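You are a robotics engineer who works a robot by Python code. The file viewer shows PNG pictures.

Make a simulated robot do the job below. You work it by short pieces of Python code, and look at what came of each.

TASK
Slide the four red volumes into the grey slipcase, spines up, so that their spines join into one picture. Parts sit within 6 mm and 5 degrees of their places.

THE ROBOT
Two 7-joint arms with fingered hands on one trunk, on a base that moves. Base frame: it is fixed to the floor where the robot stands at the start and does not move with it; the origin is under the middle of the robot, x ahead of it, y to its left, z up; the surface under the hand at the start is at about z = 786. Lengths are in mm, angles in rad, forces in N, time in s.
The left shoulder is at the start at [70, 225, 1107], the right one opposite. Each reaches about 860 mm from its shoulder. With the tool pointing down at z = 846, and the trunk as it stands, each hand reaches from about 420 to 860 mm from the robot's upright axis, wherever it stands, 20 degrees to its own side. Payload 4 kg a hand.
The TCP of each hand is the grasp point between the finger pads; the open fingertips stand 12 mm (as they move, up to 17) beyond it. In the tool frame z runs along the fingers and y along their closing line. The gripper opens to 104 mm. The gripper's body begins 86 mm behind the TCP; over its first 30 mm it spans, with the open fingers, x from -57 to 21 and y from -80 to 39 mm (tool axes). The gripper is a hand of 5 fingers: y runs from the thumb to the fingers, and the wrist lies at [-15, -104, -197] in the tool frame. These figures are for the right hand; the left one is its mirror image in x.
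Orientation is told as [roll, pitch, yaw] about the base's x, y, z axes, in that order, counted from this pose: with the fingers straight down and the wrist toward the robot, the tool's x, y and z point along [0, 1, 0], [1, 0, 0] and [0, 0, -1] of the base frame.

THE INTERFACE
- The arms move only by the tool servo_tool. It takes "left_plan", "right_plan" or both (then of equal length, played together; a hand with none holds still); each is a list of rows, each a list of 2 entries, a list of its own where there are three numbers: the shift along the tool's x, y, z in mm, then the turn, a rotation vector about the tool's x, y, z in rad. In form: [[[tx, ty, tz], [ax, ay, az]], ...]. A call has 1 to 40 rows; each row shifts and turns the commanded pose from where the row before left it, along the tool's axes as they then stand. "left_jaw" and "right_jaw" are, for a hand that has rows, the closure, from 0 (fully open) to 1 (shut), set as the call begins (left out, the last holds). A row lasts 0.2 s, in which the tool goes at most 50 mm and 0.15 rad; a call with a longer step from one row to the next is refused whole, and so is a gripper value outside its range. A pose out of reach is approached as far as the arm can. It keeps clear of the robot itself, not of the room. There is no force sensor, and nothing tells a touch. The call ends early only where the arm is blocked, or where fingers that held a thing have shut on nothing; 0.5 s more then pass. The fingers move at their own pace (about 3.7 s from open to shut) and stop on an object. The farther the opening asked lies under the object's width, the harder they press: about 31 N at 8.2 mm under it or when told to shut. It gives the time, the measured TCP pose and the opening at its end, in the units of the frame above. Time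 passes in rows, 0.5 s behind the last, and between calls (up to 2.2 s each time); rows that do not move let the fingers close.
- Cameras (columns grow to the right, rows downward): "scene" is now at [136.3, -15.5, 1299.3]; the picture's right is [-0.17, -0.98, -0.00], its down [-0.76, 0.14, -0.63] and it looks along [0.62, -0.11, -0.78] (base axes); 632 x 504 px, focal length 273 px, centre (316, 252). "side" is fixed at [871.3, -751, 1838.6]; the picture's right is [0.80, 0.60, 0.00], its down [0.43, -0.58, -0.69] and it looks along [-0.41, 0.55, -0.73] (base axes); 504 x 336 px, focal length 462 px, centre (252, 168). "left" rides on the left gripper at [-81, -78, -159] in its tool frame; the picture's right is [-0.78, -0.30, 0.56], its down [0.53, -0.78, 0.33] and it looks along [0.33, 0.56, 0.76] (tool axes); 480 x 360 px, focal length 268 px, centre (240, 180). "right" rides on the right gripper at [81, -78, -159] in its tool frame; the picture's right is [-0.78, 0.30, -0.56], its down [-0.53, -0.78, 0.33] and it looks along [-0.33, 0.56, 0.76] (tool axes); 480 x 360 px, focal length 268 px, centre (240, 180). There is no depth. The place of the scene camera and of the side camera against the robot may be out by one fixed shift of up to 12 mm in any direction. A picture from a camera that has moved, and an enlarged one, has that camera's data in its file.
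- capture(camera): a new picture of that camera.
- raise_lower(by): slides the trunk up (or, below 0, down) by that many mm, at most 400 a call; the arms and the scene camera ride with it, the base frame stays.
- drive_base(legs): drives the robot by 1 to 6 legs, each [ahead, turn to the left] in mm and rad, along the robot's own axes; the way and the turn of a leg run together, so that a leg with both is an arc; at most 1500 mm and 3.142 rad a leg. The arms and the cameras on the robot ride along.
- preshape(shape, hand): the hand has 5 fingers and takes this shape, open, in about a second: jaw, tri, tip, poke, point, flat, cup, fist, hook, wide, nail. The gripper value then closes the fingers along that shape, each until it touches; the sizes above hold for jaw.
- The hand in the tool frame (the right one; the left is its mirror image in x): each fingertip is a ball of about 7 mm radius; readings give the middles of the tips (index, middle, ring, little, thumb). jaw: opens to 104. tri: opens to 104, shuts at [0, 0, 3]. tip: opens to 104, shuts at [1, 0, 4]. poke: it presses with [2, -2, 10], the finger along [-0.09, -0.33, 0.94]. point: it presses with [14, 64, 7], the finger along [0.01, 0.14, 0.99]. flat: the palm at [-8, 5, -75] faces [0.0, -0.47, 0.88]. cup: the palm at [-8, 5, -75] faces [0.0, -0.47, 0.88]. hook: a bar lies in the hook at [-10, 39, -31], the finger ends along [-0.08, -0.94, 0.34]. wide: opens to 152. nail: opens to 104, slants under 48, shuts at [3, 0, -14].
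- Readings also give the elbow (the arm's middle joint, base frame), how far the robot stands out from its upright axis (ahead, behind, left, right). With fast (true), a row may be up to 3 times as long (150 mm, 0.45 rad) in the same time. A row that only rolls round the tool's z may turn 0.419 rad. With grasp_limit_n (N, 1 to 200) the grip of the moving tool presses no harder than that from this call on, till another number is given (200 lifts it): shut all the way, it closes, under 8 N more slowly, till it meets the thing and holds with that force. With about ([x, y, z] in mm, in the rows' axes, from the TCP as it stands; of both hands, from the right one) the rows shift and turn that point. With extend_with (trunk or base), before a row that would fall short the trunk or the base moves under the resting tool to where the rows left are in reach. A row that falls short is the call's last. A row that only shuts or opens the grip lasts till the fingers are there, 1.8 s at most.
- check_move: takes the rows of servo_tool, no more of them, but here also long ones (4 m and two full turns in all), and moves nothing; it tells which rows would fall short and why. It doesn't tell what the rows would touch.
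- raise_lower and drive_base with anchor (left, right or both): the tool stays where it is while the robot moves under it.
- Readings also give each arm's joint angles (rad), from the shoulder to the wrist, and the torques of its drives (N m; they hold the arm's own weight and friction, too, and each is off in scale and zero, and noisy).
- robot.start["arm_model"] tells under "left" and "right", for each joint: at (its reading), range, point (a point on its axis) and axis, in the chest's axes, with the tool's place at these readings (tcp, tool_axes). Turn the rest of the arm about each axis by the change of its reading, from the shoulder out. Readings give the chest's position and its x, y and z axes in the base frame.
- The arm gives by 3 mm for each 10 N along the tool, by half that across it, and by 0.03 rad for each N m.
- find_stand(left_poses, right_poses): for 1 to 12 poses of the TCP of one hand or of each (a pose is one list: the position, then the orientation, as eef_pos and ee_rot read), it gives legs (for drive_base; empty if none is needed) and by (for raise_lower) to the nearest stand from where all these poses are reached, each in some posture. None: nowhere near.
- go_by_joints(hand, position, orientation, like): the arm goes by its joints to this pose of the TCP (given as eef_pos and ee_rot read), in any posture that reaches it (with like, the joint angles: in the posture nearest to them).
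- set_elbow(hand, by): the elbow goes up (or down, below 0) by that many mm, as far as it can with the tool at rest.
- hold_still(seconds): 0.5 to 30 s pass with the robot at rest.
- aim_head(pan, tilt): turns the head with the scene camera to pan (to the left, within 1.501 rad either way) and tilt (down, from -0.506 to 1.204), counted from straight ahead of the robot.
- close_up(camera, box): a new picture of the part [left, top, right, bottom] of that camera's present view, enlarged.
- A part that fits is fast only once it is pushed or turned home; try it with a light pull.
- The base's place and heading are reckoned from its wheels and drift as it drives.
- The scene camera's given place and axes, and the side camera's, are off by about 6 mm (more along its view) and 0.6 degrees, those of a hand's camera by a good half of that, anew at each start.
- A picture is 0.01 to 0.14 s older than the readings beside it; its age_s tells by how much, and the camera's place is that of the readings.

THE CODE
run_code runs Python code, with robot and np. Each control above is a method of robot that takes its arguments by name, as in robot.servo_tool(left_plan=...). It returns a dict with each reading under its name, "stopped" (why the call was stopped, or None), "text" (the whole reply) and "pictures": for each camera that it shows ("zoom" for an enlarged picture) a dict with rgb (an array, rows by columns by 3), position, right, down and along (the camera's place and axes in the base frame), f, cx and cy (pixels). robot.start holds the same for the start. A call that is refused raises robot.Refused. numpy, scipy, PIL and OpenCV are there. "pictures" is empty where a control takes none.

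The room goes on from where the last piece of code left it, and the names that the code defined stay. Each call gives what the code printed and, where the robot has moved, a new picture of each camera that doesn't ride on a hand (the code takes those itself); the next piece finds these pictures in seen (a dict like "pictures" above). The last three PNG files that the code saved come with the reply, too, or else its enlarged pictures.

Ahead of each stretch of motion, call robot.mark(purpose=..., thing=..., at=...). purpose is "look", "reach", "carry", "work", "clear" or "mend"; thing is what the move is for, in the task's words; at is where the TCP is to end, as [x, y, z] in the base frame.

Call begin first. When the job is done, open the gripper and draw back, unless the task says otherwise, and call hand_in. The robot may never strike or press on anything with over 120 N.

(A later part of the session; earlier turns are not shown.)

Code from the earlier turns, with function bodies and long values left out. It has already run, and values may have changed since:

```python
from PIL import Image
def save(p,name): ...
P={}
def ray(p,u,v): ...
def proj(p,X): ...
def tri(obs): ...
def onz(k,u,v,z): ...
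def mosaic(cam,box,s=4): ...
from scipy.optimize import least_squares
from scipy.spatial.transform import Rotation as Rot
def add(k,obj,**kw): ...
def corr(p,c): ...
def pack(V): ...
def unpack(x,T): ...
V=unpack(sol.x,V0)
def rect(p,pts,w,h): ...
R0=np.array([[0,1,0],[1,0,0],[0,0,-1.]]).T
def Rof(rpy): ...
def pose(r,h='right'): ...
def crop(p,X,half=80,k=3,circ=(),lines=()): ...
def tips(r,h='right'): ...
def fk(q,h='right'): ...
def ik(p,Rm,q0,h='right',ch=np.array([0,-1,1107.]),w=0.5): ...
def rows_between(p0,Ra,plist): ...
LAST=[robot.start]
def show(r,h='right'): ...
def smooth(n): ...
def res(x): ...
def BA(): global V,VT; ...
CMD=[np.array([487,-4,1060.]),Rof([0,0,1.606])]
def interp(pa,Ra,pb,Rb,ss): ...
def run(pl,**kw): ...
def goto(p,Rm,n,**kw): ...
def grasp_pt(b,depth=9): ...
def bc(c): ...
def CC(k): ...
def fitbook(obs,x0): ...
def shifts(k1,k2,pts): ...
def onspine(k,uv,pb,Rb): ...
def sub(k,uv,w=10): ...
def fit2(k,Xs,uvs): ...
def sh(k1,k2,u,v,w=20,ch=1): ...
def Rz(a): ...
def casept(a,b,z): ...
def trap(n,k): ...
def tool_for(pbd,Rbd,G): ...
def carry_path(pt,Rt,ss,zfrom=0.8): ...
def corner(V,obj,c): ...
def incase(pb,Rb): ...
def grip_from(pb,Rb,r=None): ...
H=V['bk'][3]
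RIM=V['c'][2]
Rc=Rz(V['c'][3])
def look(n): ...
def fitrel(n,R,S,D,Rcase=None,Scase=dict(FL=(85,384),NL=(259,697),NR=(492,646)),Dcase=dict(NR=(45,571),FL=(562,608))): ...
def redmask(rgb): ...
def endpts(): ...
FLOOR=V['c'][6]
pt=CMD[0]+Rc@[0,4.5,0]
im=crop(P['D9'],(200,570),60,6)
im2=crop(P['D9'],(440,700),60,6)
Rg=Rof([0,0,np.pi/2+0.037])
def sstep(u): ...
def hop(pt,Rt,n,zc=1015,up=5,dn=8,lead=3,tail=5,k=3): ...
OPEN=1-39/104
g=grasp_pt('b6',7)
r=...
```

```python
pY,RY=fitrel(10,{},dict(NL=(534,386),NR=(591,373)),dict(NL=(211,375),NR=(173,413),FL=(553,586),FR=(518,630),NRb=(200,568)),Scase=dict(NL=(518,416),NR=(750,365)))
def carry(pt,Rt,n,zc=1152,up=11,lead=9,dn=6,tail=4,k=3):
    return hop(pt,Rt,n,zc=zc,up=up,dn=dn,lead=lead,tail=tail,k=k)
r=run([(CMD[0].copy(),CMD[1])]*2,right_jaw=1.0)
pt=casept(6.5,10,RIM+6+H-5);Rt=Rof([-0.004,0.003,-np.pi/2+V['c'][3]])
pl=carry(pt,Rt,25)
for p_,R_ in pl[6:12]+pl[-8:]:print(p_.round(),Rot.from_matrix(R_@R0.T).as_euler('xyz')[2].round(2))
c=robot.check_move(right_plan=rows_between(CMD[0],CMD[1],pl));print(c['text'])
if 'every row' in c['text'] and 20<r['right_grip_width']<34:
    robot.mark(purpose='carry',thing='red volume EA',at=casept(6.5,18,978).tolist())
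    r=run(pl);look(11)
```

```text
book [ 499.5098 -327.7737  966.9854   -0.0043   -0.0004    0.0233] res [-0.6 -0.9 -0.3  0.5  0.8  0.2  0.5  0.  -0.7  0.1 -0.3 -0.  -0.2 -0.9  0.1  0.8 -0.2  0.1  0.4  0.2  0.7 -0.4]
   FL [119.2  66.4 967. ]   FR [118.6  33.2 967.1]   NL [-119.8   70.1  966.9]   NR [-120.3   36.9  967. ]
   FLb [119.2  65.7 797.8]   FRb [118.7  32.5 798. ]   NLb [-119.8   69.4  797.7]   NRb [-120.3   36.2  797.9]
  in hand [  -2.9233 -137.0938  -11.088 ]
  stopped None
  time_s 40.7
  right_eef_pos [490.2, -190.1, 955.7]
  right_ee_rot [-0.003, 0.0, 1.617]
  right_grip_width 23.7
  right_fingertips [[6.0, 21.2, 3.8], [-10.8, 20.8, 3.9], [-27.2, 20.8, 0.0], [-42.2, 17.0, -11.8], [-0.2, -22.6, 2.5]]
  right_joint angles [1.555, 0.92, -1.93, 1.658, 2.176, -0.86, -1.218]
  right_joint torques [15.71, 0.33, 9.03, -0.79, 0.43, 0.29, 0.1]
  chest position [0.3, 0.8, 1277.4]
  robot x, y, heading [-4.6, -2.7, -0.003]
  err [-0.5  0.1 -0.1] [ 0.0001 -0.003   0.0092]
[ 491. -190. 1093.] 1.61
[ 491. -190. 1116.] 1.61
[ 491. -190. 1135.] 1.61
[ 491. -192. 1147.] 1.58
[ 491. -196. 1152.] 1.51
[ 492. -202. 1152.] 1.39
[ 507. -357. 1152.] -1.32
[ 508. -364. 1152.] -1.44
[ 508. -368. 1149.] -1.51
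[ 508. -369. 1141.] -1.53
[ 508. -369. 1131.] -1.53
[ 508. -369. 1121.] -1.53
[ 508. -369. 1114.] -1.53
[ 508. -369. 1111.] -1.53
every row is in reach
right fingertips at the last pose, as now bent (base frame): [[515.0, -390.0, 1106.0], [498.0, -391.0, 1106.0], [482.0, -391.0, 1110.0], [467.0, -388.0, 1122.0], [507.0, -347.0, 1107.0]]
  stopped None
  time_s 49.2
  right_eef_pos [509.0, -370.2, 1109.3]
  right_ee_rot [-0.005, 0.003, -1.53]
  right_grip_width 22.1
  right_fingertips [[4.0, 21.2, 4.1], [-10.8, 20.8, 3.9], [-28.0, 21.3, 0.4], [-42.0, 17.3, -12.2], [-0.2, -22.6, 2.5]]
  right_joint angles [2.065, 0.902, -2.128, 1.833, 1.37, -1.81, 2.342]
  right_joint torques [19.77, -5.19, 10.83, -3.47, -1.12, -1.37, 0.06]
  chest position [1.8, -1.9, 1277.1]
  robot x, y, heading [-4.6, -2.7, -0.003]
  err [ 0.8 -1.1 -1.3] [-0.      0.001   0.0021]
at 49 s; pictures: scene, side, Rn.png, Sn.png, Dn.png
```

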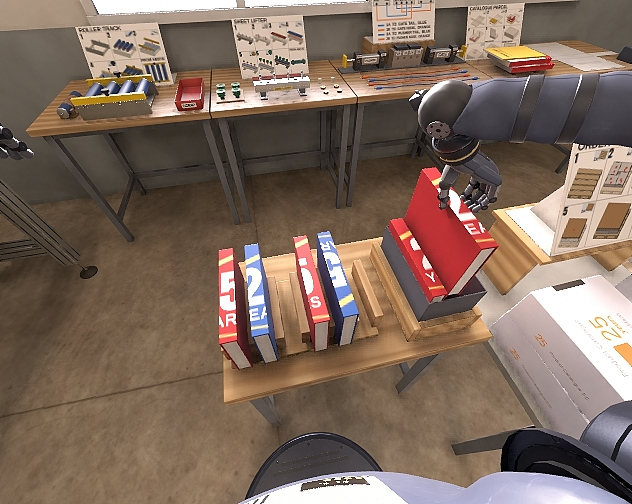

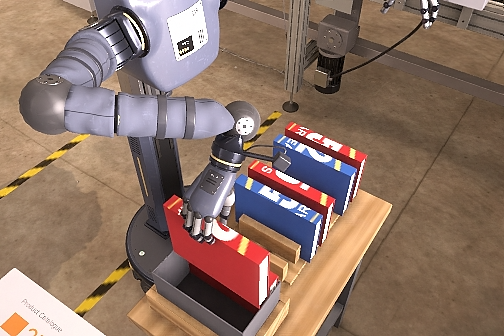

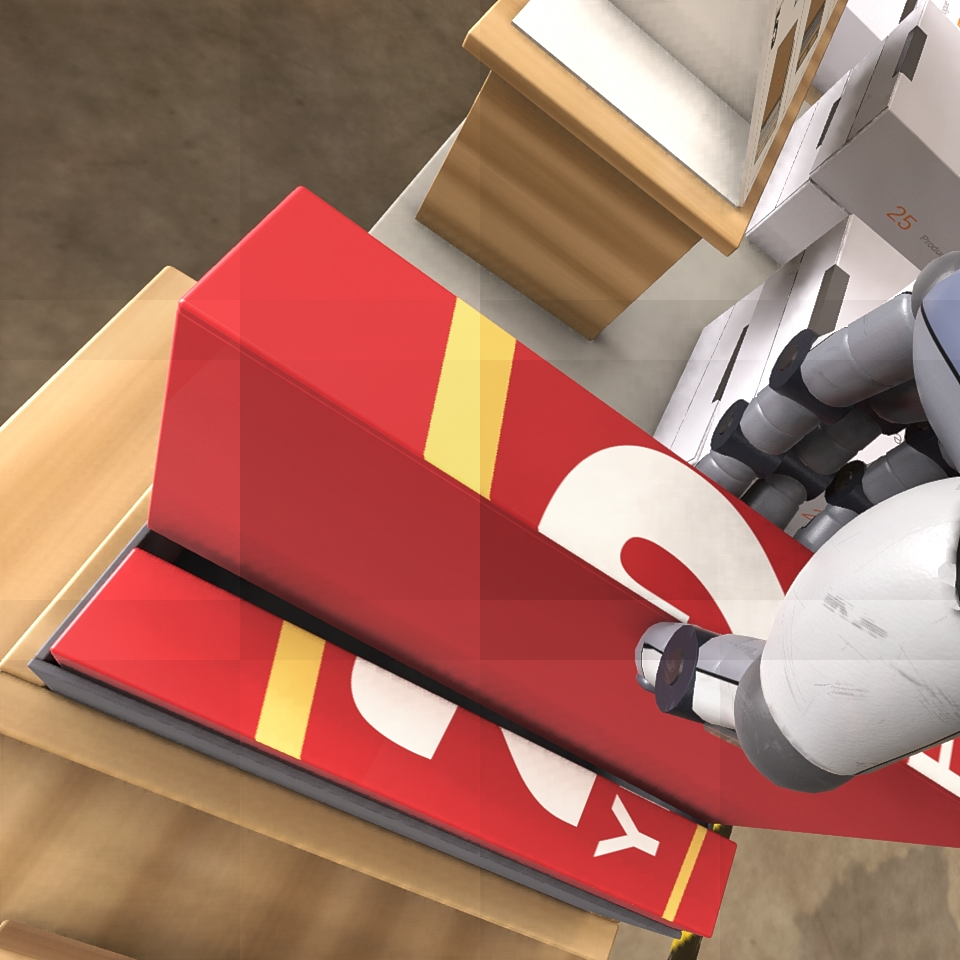

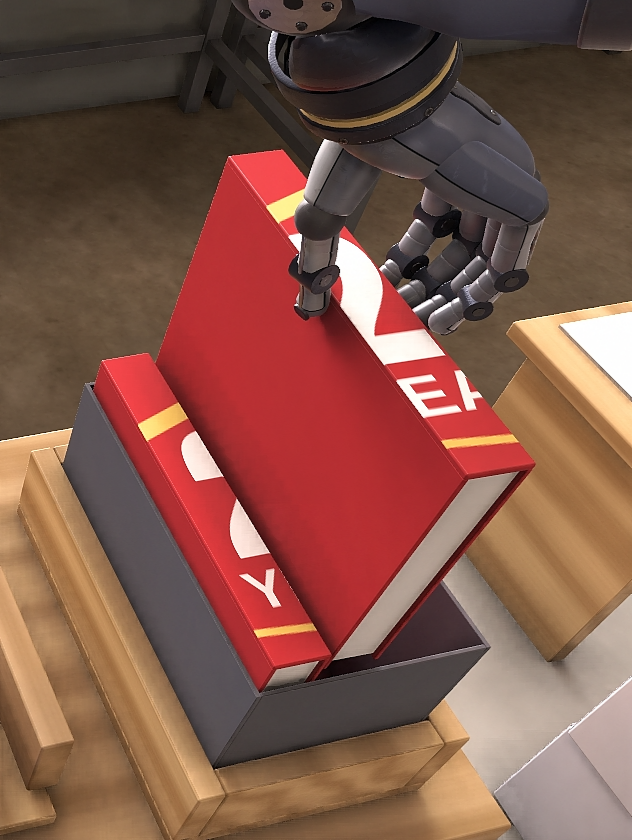

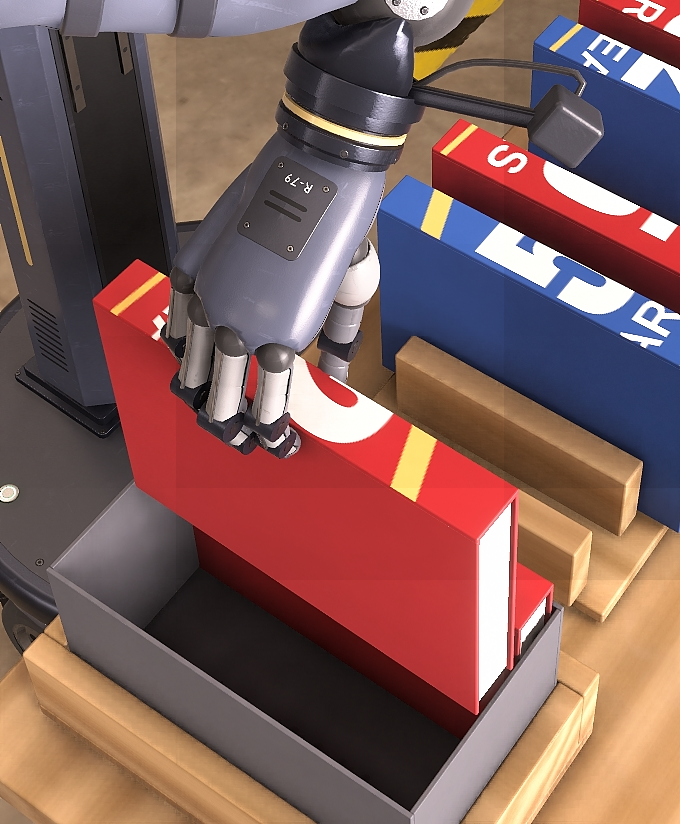

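```python
add('R9','c',FL=(126,377),FR=(481,8))
add('R11','hY',FL=(50,650),FR=(137,547),NR=(737,843),NL=(712,938));add('R11','c',FL=(26,665))
add('S11','hY',FL=(102,360),FR=(149,352),NL=(273,669),NR=(331,655));add('S11','c',FL=(85,384),NL=(258,696),NR=(490,646))
add('D10','hY',NL=(211,375),NR=(173,413),FL=(553,586),FR=(518,630),NRb=(200,568));add('D10','c',NR=(45,571),FL=(562,608))
V['hY']=np.r_[pY,0,0,.03]
oR=dict(FR=(302,185),FL=(179,303),FLb=(148,526),NLb=(706,822));oS=dict(FL=(228,156),FR=(281,149),NL=(467,478),NR=(536,465),NRb=(376,659));oD=dict(NL=(137,259),NR=(93,299),FL=(518,489),FR=(477,539),NRb=(135,484),FRb=(476,715),FLb=(512,668))
add('R11','h11',**oR);add('S11','h11',**oS);add('D11','h11',**oD);add('D11','c',NR=(45,571),FL=(562,608));V['h11']=np.array([502,-370,1114,0,0,0.])
import io,contextlib
with contextlib.redirect_stdout(io.StringIO()) as f_: BA()
print('\n'.join(l for l in f_.getvalue().split('\n') if not l.startswith('n')))
H=V['bk'][3];RIM=V['c'][2];Rc=Rz(V['c'][3])
def hp(k):return V[k][:3],Rot.from_rotvec(V[k][3:]).as_matrix()
incase(*hp('hY'));incase(*hp('h11'));print(grip_from(*hp('h11'))[0])
for nm,u,v in [('NR',55,572),('FL',556,625),('FR',412,800)]:print(nm,sh('D6','D11',u,v,14))
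```

```text
scene [ 0.7026 -4.1253 -7.1397  0.0045  0.0022  0.0114] [0.847 1.279 1.5   0.001 0.001 0.002]
side [ 3.1383 -0.4533 -5.9177 -0.0025  0.0012 -0.0042] [1.764 1.912 2.12  0.001 0.002 0.002]
left [-1.8428 -0.0853 -2.0096 -0.0025 -0.0015 -0.0045] [1.572 1.5   1.537 0.004 0.004 0.003]
right [ 0.7283  2.7082  4.6131  0.0058 -0.0015 -0.0011] [1.034 0.669 1.342 0.001 0.001 0.002]
bk [239.232   33.2337 962.4789 169.2384] [0.442 0.089 1.832 0.4  ]
c [ 502.4787 -379.4966  940.1015    0.0393  247.786   143.4058  797.5119] [0.428 0.43  1.858 0.002 0.468 0.355 2.041]
b1 [482.818  120.5147   0.0386] [0.632 0.6   0.002]
b2 [485.4588  58.5789   0.0382] [0.522 0.499 0.002]
b3 [487.6942  -3.2585   0.0392] [0.418 0.389 0.002]
b4 [490.1844 -65.3059   0.0378] [0.327 0.297 0.002]
b5 [ 492.397  -127.1951    0.0372] [0.293 0.272 0.002]
b6 [ 494.8849 -189.2065    0.0383] [0.247 0.249 0.002]
h4 [ 488.812    -4.6096 1155.2066    0.0095    0.0166   -0.0059] [0.457 0.521 1.851 0.002 0.002 0.003]
h6 [ 497.5243 -333.6245 1119.7434    0.0071    0.0057    0.0762] [0.408 0.419 1.809 0.002 0.001 0.002]
hY [ 499.3344 -327.6972  965.9898   -0.0026   -0.0013    0.0286] [0.398 0.379 1.886 0.005 0.002 0.002]
h11 [ 501.5853 -369.3648 1113.9431    0.0014   -0.0129    0.01  ] [0.446 0.461 1.812 0.002 0.001 0.002]
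rms 0.7526197171464938
('S', 'b1', 'NR') [-1.7 -3.1]
('S', 'b2', 'NL') [0.6 2.9]
('S', 'b6', 'NL') [2.3 0.8]
('S', 'c', 'NL') [-2.   1.2]
('S', 'c', 'FRi') [-2.1 -0.7]
('D', 'b1', 'FR') [-2.8 -0.7]
('R2', 'b2', 'NR') [0.2 2.1]
('R6', 'h6', 'NLb') [2.  0.7]
('S6', 'h6', 'FLb') [ 0.6 -2.6]

   FL [118.7  67.2 966.1]   FR [118.3  34.  966.2]   NL [-120.5   69.8  965.8]   NR [-120.9   36.5  965.9]
   FLb [118.9  66.8 796.9]   FRb [118.5  33.5 796.9]   NLb [-120.3   69.3  796.6]   NRb [-120.7   36.1  796.6]
   FL [ 119.5   23.3 1115.5]   FR [ 118.6  -10.  1115.5]   NL [-119.6   30.3 1112.4]   NR [-120.5   -2.9 1112.4]
   FLb [121.7  23.4 946.3]   FRb [120.8  -9.8 946.2]   NLb [-117.4   30.4  943.2]   NRb [-118.4   -2.8  943.2]
[-7.3975 -1.1508 -4.6028]
NR [ 0.7465 -0.9092]
FL [ 2.8033 -1.5782]
FR [ 0.2502 -0.0993]
at 49 s; pictures: none, as the robot has not moved
```

```python
def caselines():
    cs=[corner(V,'c',c) for c in ['FL','FR','NR','NL']];return [(cs[i],cs[(i+1)%4]) for i in range(4)]
def CN(k):return corr(P[k],V[P[k]['cam']]+V.get('n'+k,0))
rows=[]
for d,s in [('D6','S6'),('D11','S11')]:
    rows.append(np.hstack([crop(CN(d),corner(V,'c',c),25,6,lines=caselines()) for c in ['NR','FL','FR']]+[crop(CN(s),corner(V,'c',c),25,6,lines=caselines()) for c in ['NL','NR','FL']]))
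Image.fromarray(np.vstack(rows)).save('t.png')
for nm,u,v in [('NL',259,715),('NR',482,646),('FL',80,400),('cradle',225,795),('cradle2',455,735),('cr3',40,455)]:print(nm,sh('S6','S11',u,v,14))
```

```text
NL [-0.2615 -2.4255]
NR [-1.2136  0.1646]
FL [-0.6489 -0.42  ]
cradle [0.1067 0.0309]
cradle2 [ 0.1239 -0.0583]
cr3 [-0.0337  0.0429]
at 49 s; pictures: t.png
```

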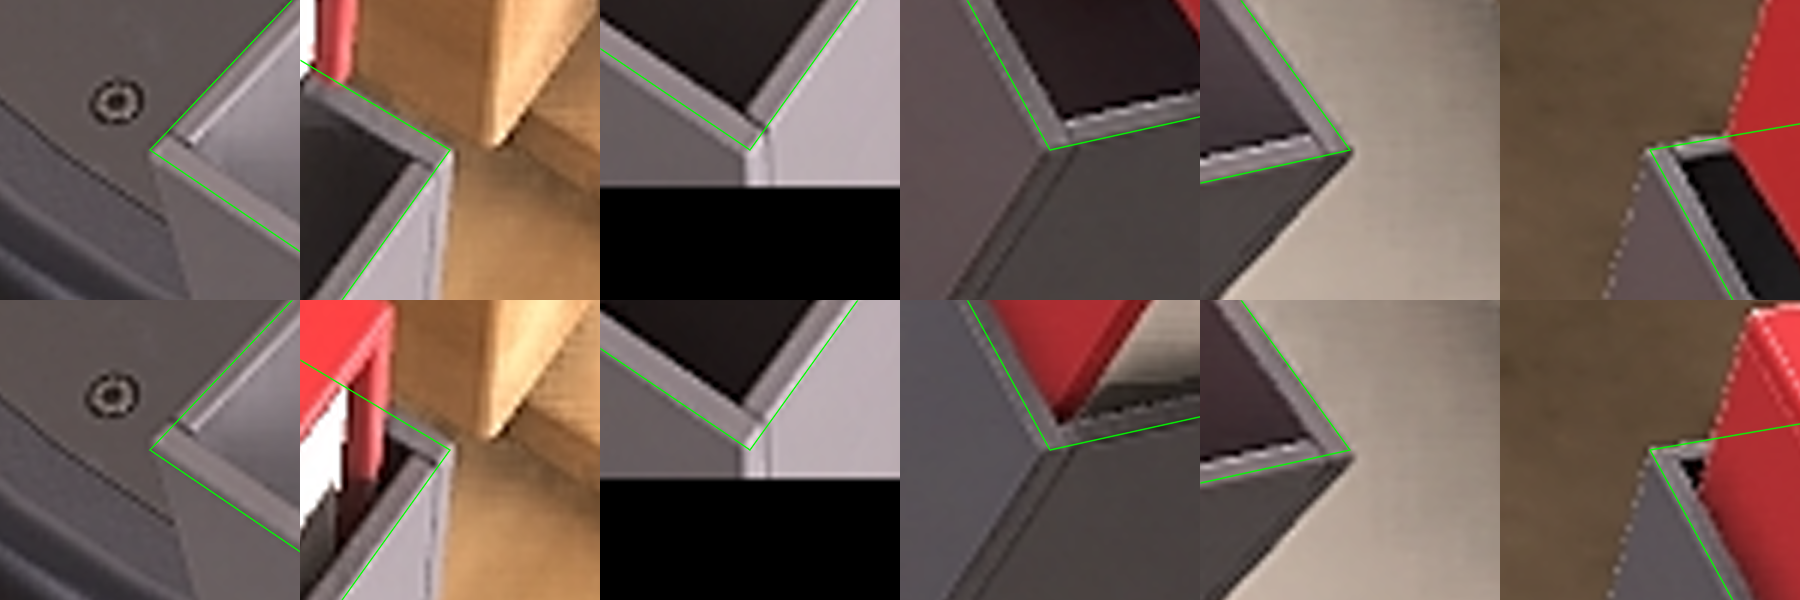

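```python
G=grip_from(*hp('h11'))
pt,Rt=tool_for(casept(-0.4,13,RIM+3.5+H),Rz(V['c'][3]-0.008),G);print(pt-CMD[0])
r=goto(pt,Rt,3);look(12)
```

```text
[ 0.7431  1.9399 -2.5107]
  stopped None
  time_s 50.3
  right_eef_pos [509.9, -366.5, 1107.7]
  right_ee_rot [-0.022, 0.007, -1.502]
  right_grip_width 22.1
  right_fingertips [[4.0, 21.2, 4.1], [-10.8, 20.8, 3.9], [-28.0, 21.3, 0.4], [-42.0, 17.3, -12.2], [-0.2, -22.6, 2.5]]
  right_joint angles [2.072, 0.89, -2.145, 1.827, 1.381, -1.792, 2.316]
  right_joint torques [19.5, -5.72, 11.0, -3.77, -1.13, -1.2, 0.07]
  chest position [1.8, -1.8, 1277.2]
  robot x, y, heading [-4.6, -2.7, -0.003]
  err [ 1.   0.7 -0.4] [0.0046 0.0044 0.0068]
at 50 s; pictures: scene, side, Rn.png, Sn.png, Dn.png
```

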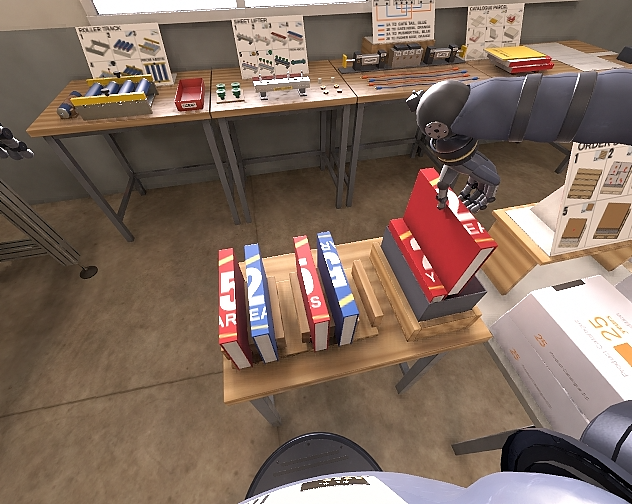

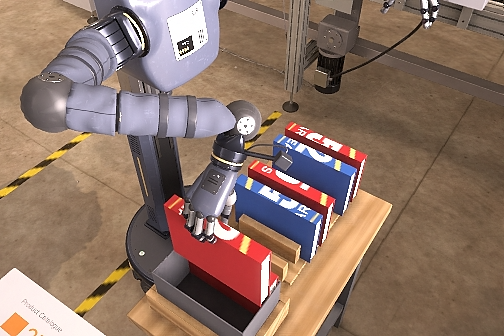

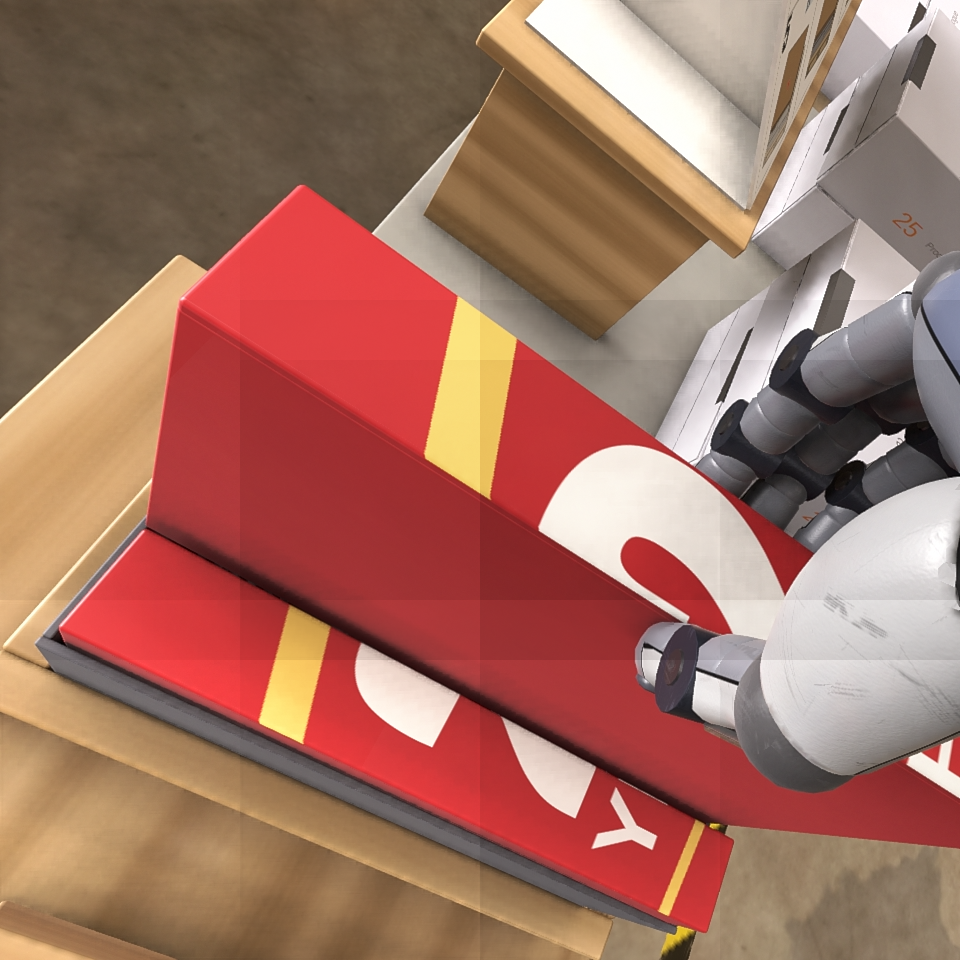

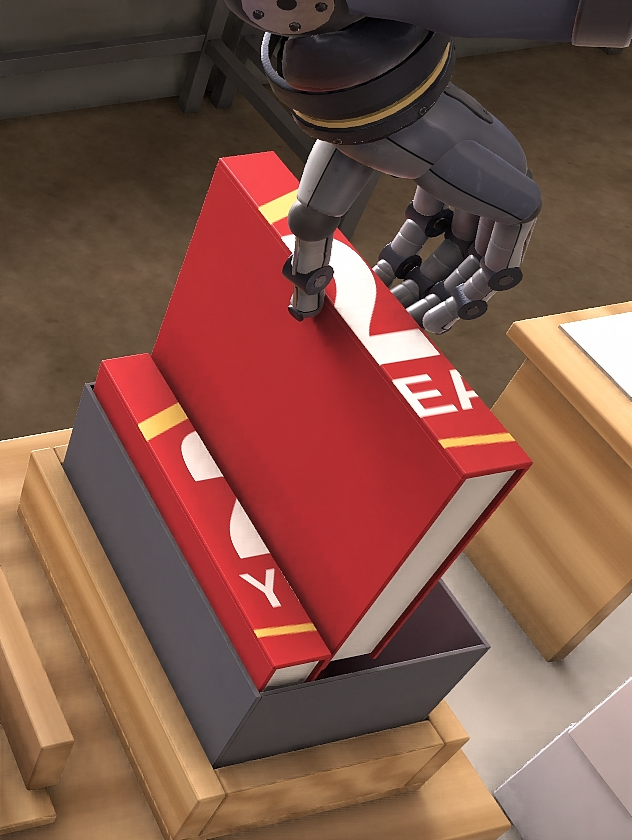

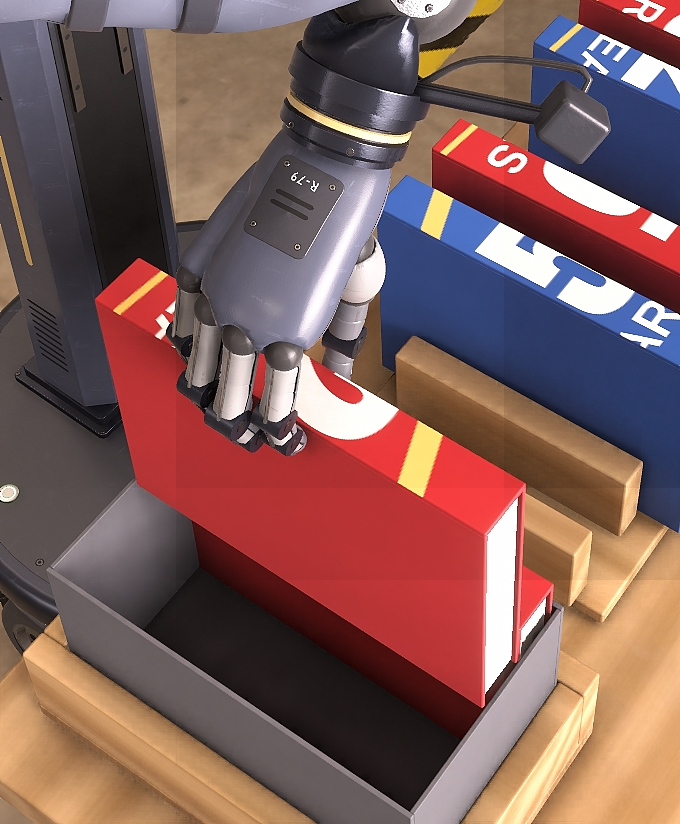

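```python
SC=dict(FL=(84.5,384),NL=(258,696),NR=(490.5,646));DC=dict(NR=(45.7,570.2),FL=(562,607.5))
def fitrel(n,R,S,D,Rs=(),Ss=(),Ds=()):
    ks=['R%d'%n,'S%d'%n,'D%d'%n];ob=[R,S,D]
    oc=[list(Rs),[('c',c,uv) for c,uv in SC.items()]+list(Ss),[('c',c,uv) for c,uv in DC.items()]+list(Ds)]
    def f(x):
        Rb=Rot.from_rotvec(x[3:6]).as_matrix();r=[]
        for i,k in enumerate(ks):
            C=corr(P[k],V[P[k]['cam']]+x[6+6*i:12+6*i])
            for c,uv in ob[i].items():r+=list(proj(C,x[:3]+Rb@bc(c))-uv)
            for o,c,uv in oc[i]:r+=list(proj(C,corner(V,o,c))-uv)
        for i in range(3):r+=list(x[6+6*i:9+6*i]/.5)+list(x[9+6*i:12+6*i]/.0012)
        return np.array(r)
    p,_=pose(LAST[-1]);s=least_squares(f,np.r_[p,0,0,.04,np.zeros(18)],x_scale='jac')
    print('book',s.x[:6],'res',s.fun[:-18].round(1))
    pb,Rb=s.x[:3],Rot.from_rotvec(s.x[3:6]).as_matrix();incase(pb,Rb);print('  in hand',grip_from(pb,Rb)[0]);return pb,Rb
pb,Rb=fitrel(12,dict(FR=(303,184),FL=(180,301),FLb=(147,526)),dict(FL=(220,158),FR=(273,150),NL=(465,477),NR=(532,463),NRb=(374,658)),dict(NL=(139,258),NR=(95,299),FL=(525,483),FR=(484,535),NRb=(136,481),FRb=(483,709),FLb=(518,661)),Rs=[('hY','FL',(59,629)),('hY','FR',(147,528)),('hY','NR',(734,839)),('hY','NL',(707,933)),('c','FL',(35,645))])
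```

```text
book [ 502.824  -366.2929 1112.9252    0.0053   -0.005     0.0276] res [ 0.6  0.5  0.9 -0.7 -1.8 -0.6  0.7 -2.6 -0.6 -0.1  0.4  3.  -0.6  1.7 -0.2 -2.3 -1.1  0.8 -0.4  1.7 -0.8 -2.   0.1 -0.3  0.7  0.8  1.2 -1.2  0.5
  0.8  0.3 -0.3 -0.1 -0.9 -0.1 -0.7  0.5  0.5  1.2 -0.5  1.   2.8 -1.5 -1.  -1.2 -0.8 -0.4  0.6  0.6  0.1]
   FL [ 120.7   28.4 1113.6]   FR [ 120.3   -4.8 1113.4]   NL [-118.5   31.2 1112.4]   NR [-118.9   -2.  1112.2]
   FLb [121.5  29.3 944.4]   FRb [121.1  -4.  944.2]   NLb [-117.7   32.1  943.2]   NRb [-118.1   -1.2  943. ]
  in hand [-7.1582 -0.7296 -5.064 ]
at 50 s; pictures: none, as the robot has not moved
```

```python
e0=endpts();print(e0)
off=np.array([-1.4,0,0]);RA=CMD[1]
pl=[(CMD[0]+off+[0,0,dz],RA) for dz in [0,-2,-5,-9,-13]]
r=run(pl);e1=endpts();print(e1)
look(13)
```

```text
[304. 186.]
  stopped None
  time_s 51.6
  right_eef_pos [507.8, -367.3, 1095.9]
  right_ee_rot [-0.025, 0.007, -1.505]
  right_grip_width 22.1
  right_fingertips [[4.0, 21.2, 4.1], [-10.8, 20.8, 3.9], [-28.0, 21.3, 0.4], [-42.0, 17.3, -12.2], [-0.2, -22.6, 2.5]]
  right_joint angles [2.049, 0.895, -2.15, 1.834, 1.363, -1.777, 2.332]
  right_joint torques [19.99, -4.13, 10.81, -3.42, -1.25, -1.28, 0.07]
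  chest position [2.0, -1.8, 1277.2]
  robot x, y, heading [-4.6, -2.7, -0.003]
  err [ 0.3 -0.1  0.8] [0.0044 0.0074 0.0038]
[302.5 186. ]
at 52 s; pictures: scene, side, Rn.png, Sn.png, Dn.png
```

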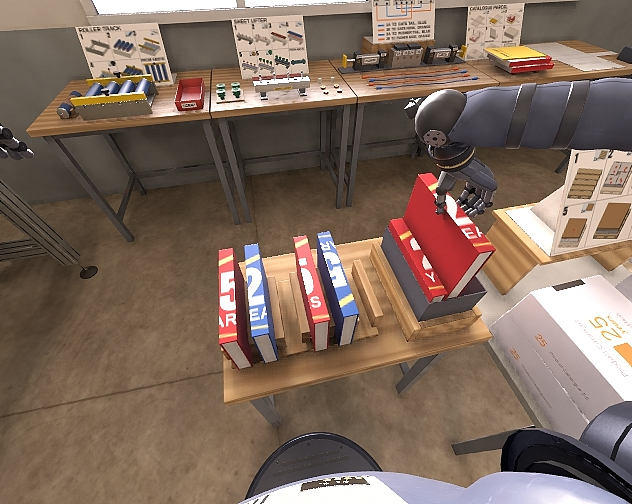

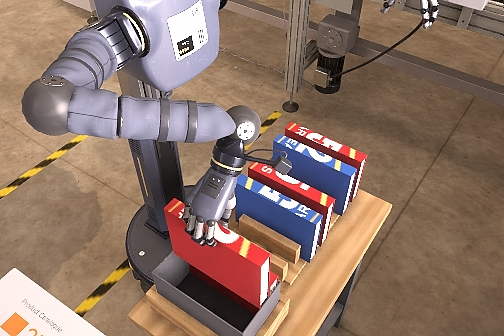

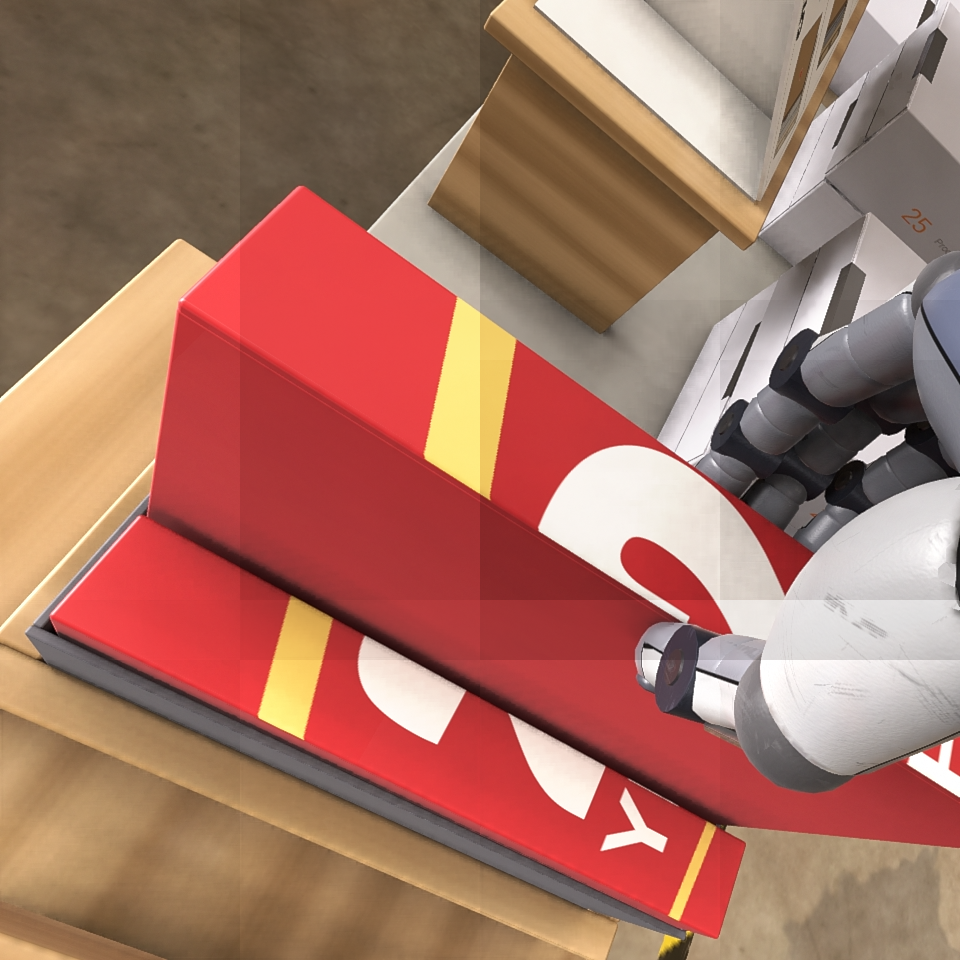

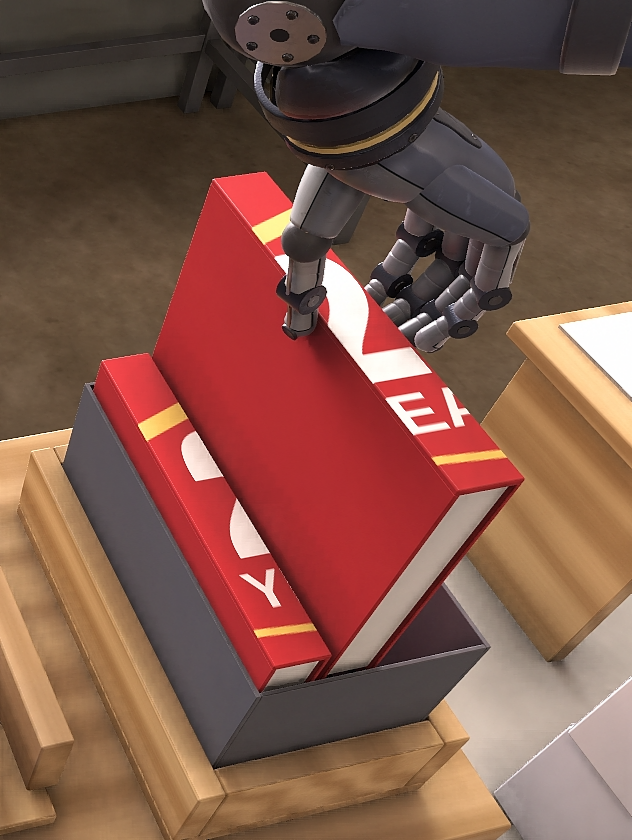

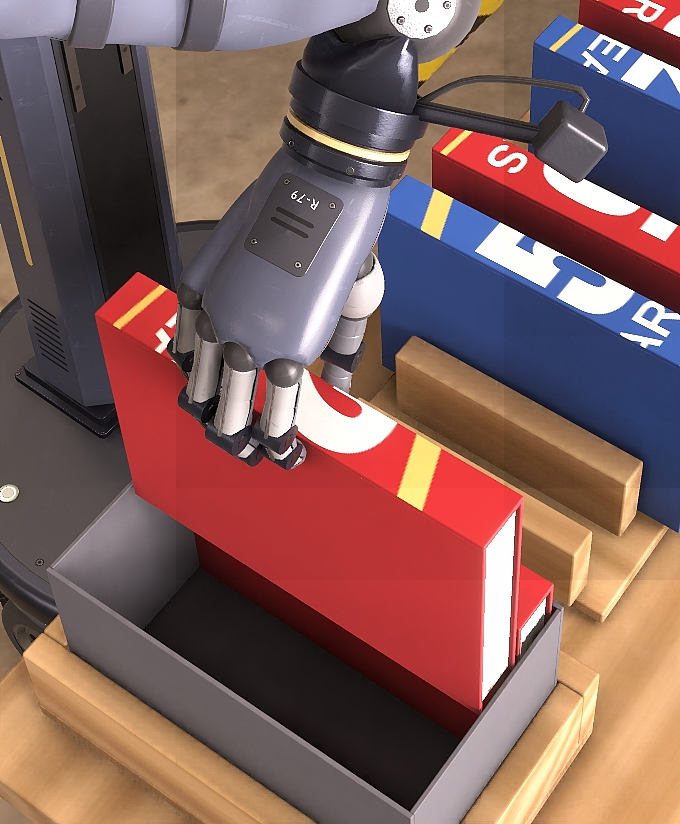

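```python
def slide(da,db,z,dR,n=11):
    pl=[]
    for s in smooth(n):
        p=CMD[0]+Rc@np.array([da*s,db*s**3,0]);p[2]=CMD[0][2]+(z-CMD[0][2])*s
        pl.append((p,Rot.from_rotvec(np.array(dR)*s).as_matrix()@CMD[1]))
    return run(pl)
r=slide(0.5,5.5,980.5,[-0.002,0,0.008]);look(14)
```

```text
stopped None
  time_s 54.3
  right_eef_pos [507.1, -362.9, 980.7]
  right_ee_rot [-0.022, 0.006, -1.505]
  right_grip_width 22.1
  right_fingertips [[4.0, 21.2, 4.1], [-10.8, 20.8, 3.9], [-28.0, 21.3, 0.4], [-42.0, 17.3, -12.2], [-0.2, -22.6, 2.5]]
  right_joint angles [1.778, 0.848, -2.166, 1.789, 1.211, -1.623, 2.47]
  right_joint torques [20.33, -2.83, 9.9, -2.17, -0.9, -1.34, 0.04]
  chest position [1.9, -1.7, 1277.4]
  robot x, y, heading [-4.6, -2.7, -0.003]
  err [-0.7 -1.2  0.2] [ 0.0056  0.0044 -0.0042]
at 54 s; pictures: scene, side, Rn.png, Sn.png, Dn.png
```

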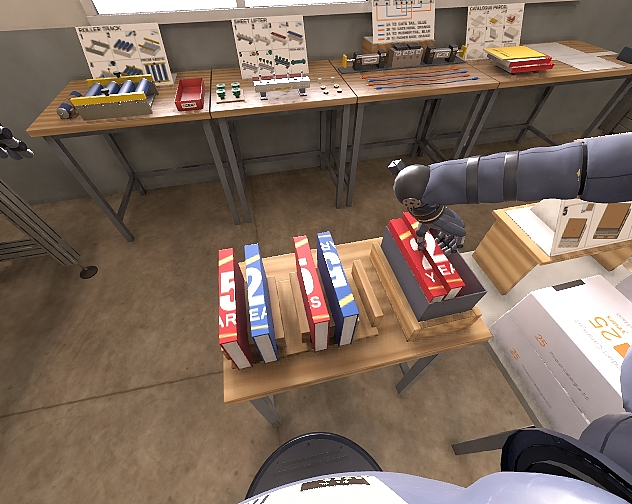

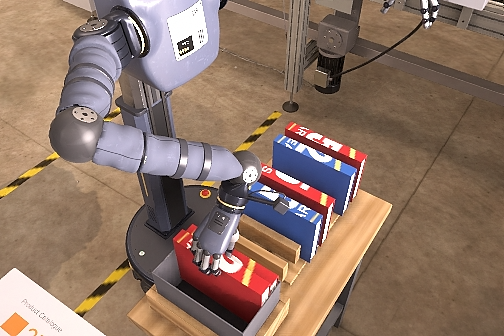

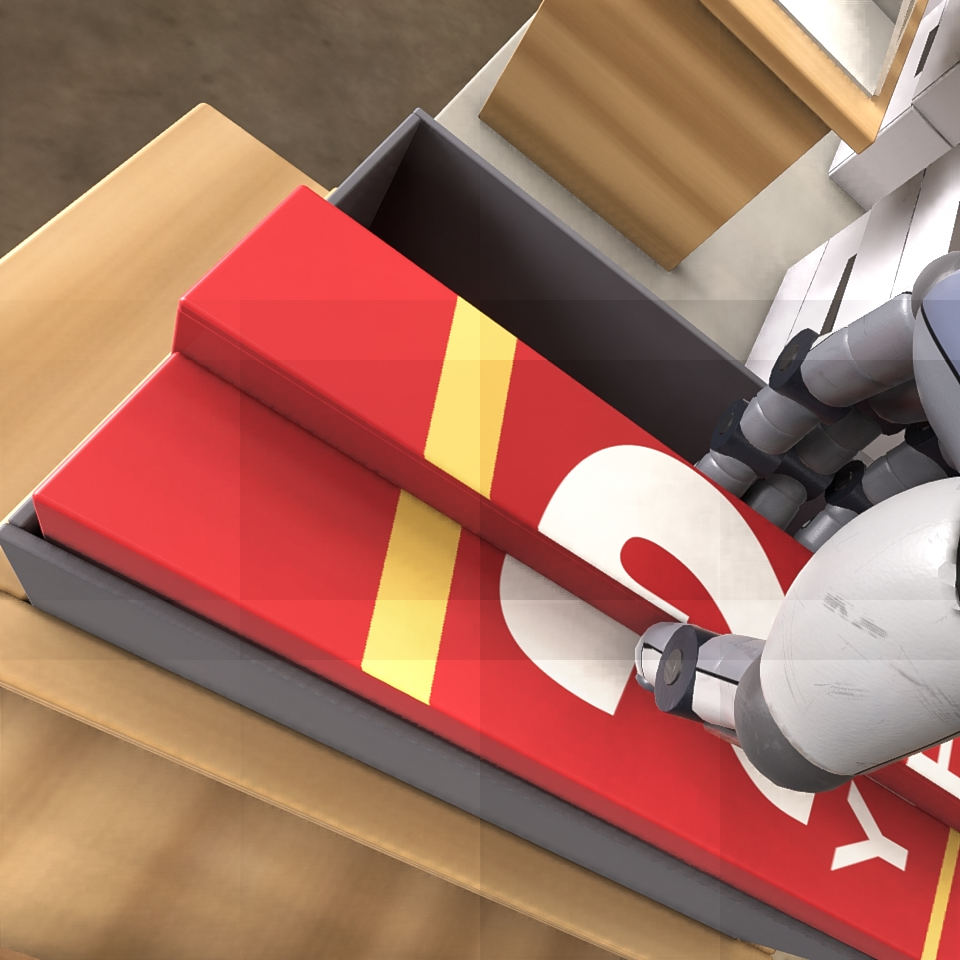

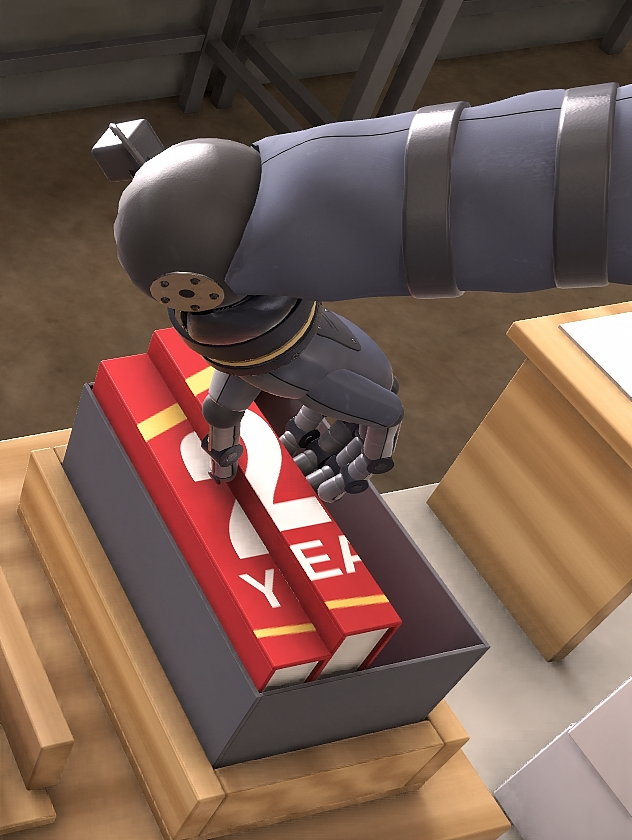

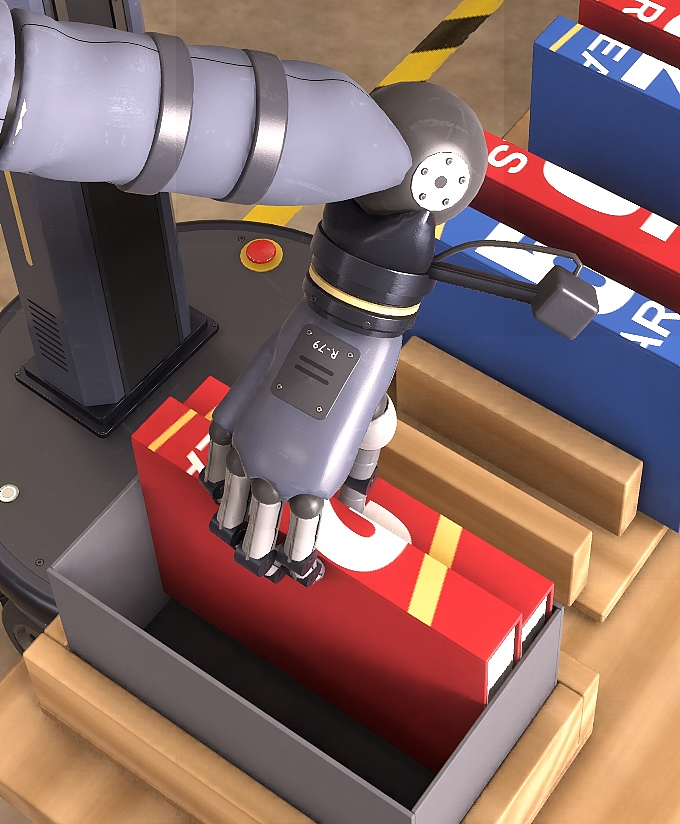

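```python
pb,Rb=fitrel(14,dict(FR=(303,184),FL=(180,301)),dict(FL=(155,330),NL=(345,636),NR=(403,622)),dict(NL=(169,396),NR=(131,434),FL=(521,614),FR=(485,659),NRb=(164,593)),Rs=[('hY','FL',(32,496)),('hY','FR',(174,351)),('c','FR',(418,108))])
print(np.array(tips(LAST[-1])).round(1))
```

```text
book [ 501.4259 -361.4104  985.2274   -0.0042   -0.0037    0.0313] res [ 0.6 -0.3 -0.5  0.2 -1.2 -0.3  3.6 -0.2 -1.8  0.5  0.3  0.  -0.2 -1.  -0.8  1.   0.8 -0.5  0.5  1.1  0.  -0.4  0.4 -0.3 -0.8  1.4  0.1 -1.7 -0.
  1.3 -1.  -0.5  0.2  0.1  1.1 -0.3]
   FL [119.4  33.8 985.6]   FR [119.1   0.5 985.7]   NL [-119.8   35.7  984.7]   NR [-120.1    2.4  984.9]
   FLb [120.   33.  816.3]   FRb [119.7  -0.2 816.5]   NLb [-119.2   34.9  815.5]   NRb [-119.5    1.7  815.6]
  in hand [-5.6618 -1.8866 -4.3927]
[[ 512.4 -383.8  976.4]
 [ 497.6 -384.3  976.9]
 [ 480.6 -386.   980.8]
 [ 466.6 -383.   993.7]
 [ 505.4 -340.4  978.3]]
at 54 s; pictures: none, as the robot has not moved
```

```python
r=slide(0,1.0,978.0,[0.003,0,0.004],n=2)
robot.mark(purpose='clear',thing='red volume EA',at=[508,-361,1015])
r=run([(CMD[0].copy(),CMD[1])]*2,right_jaw=OPEN);look(15)
```

```text
stopped None
  time_s 55.2
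  right_eef_pos [507.3, -361.2, 978.1]
  right_ee_rot [-0.024, 0.001, -1.498]
  right_grip_width 22.1
  right_fingertips [[6.8, 21.2, 3.9], [-10.8, 20.8, 3.9], [-29.8, 20.3, 0.5], [-42.0, 17.3, -12.2], [1.1, -22.0, 3.0]]
  right_joint angles [1.773, 0.848, -2.166, 1.792, 1.206, -1.621, 2.471]
  right_joint torques [20.61, -2.46, 10.93, -0.89, -0.82, -1.07, -0.07]
  chest position [1.7, -2.1, 1277.3]
  robot x, y, heading [-4.6, -2.7, -0.003]
  err [-0.5 -0.5  0.1] [-0.0025  0.006  -0.0012]
  stopped None
  time_s 56.9
  right_eef_pos [507.6, -360.7, 978.2]
  right_ee_rot [-0.023, 0.005, -1.496]
  right_grip_width 39.9
  right_fingertips [[5.9, 25.9, 4.2], [-11.5, 27.3, 4.0], [-28.0, 27.1, -0.1], [-42.6, 29.7, -11.3], [-0.2, -27.8, 2.8]]
  right_joint angles [1.772, 0.848, -2.164, 1.787, 1.204, -1.616, 2.464]
  right_joint torques [15.4, -1.05, 7.29, -1.37, -0.37, -0.48, 0.0]
  chest position [-0.6, -1.0, 1277.9]
  robot x, y, heading [-4.6, -2.7, -0.003]
  err [-0.2 -0.   0.2] [0.0015 0.0053 0.0008]
at 57 s; pictures: scene, side, Rn.png, Sn.png, Dn.png
```

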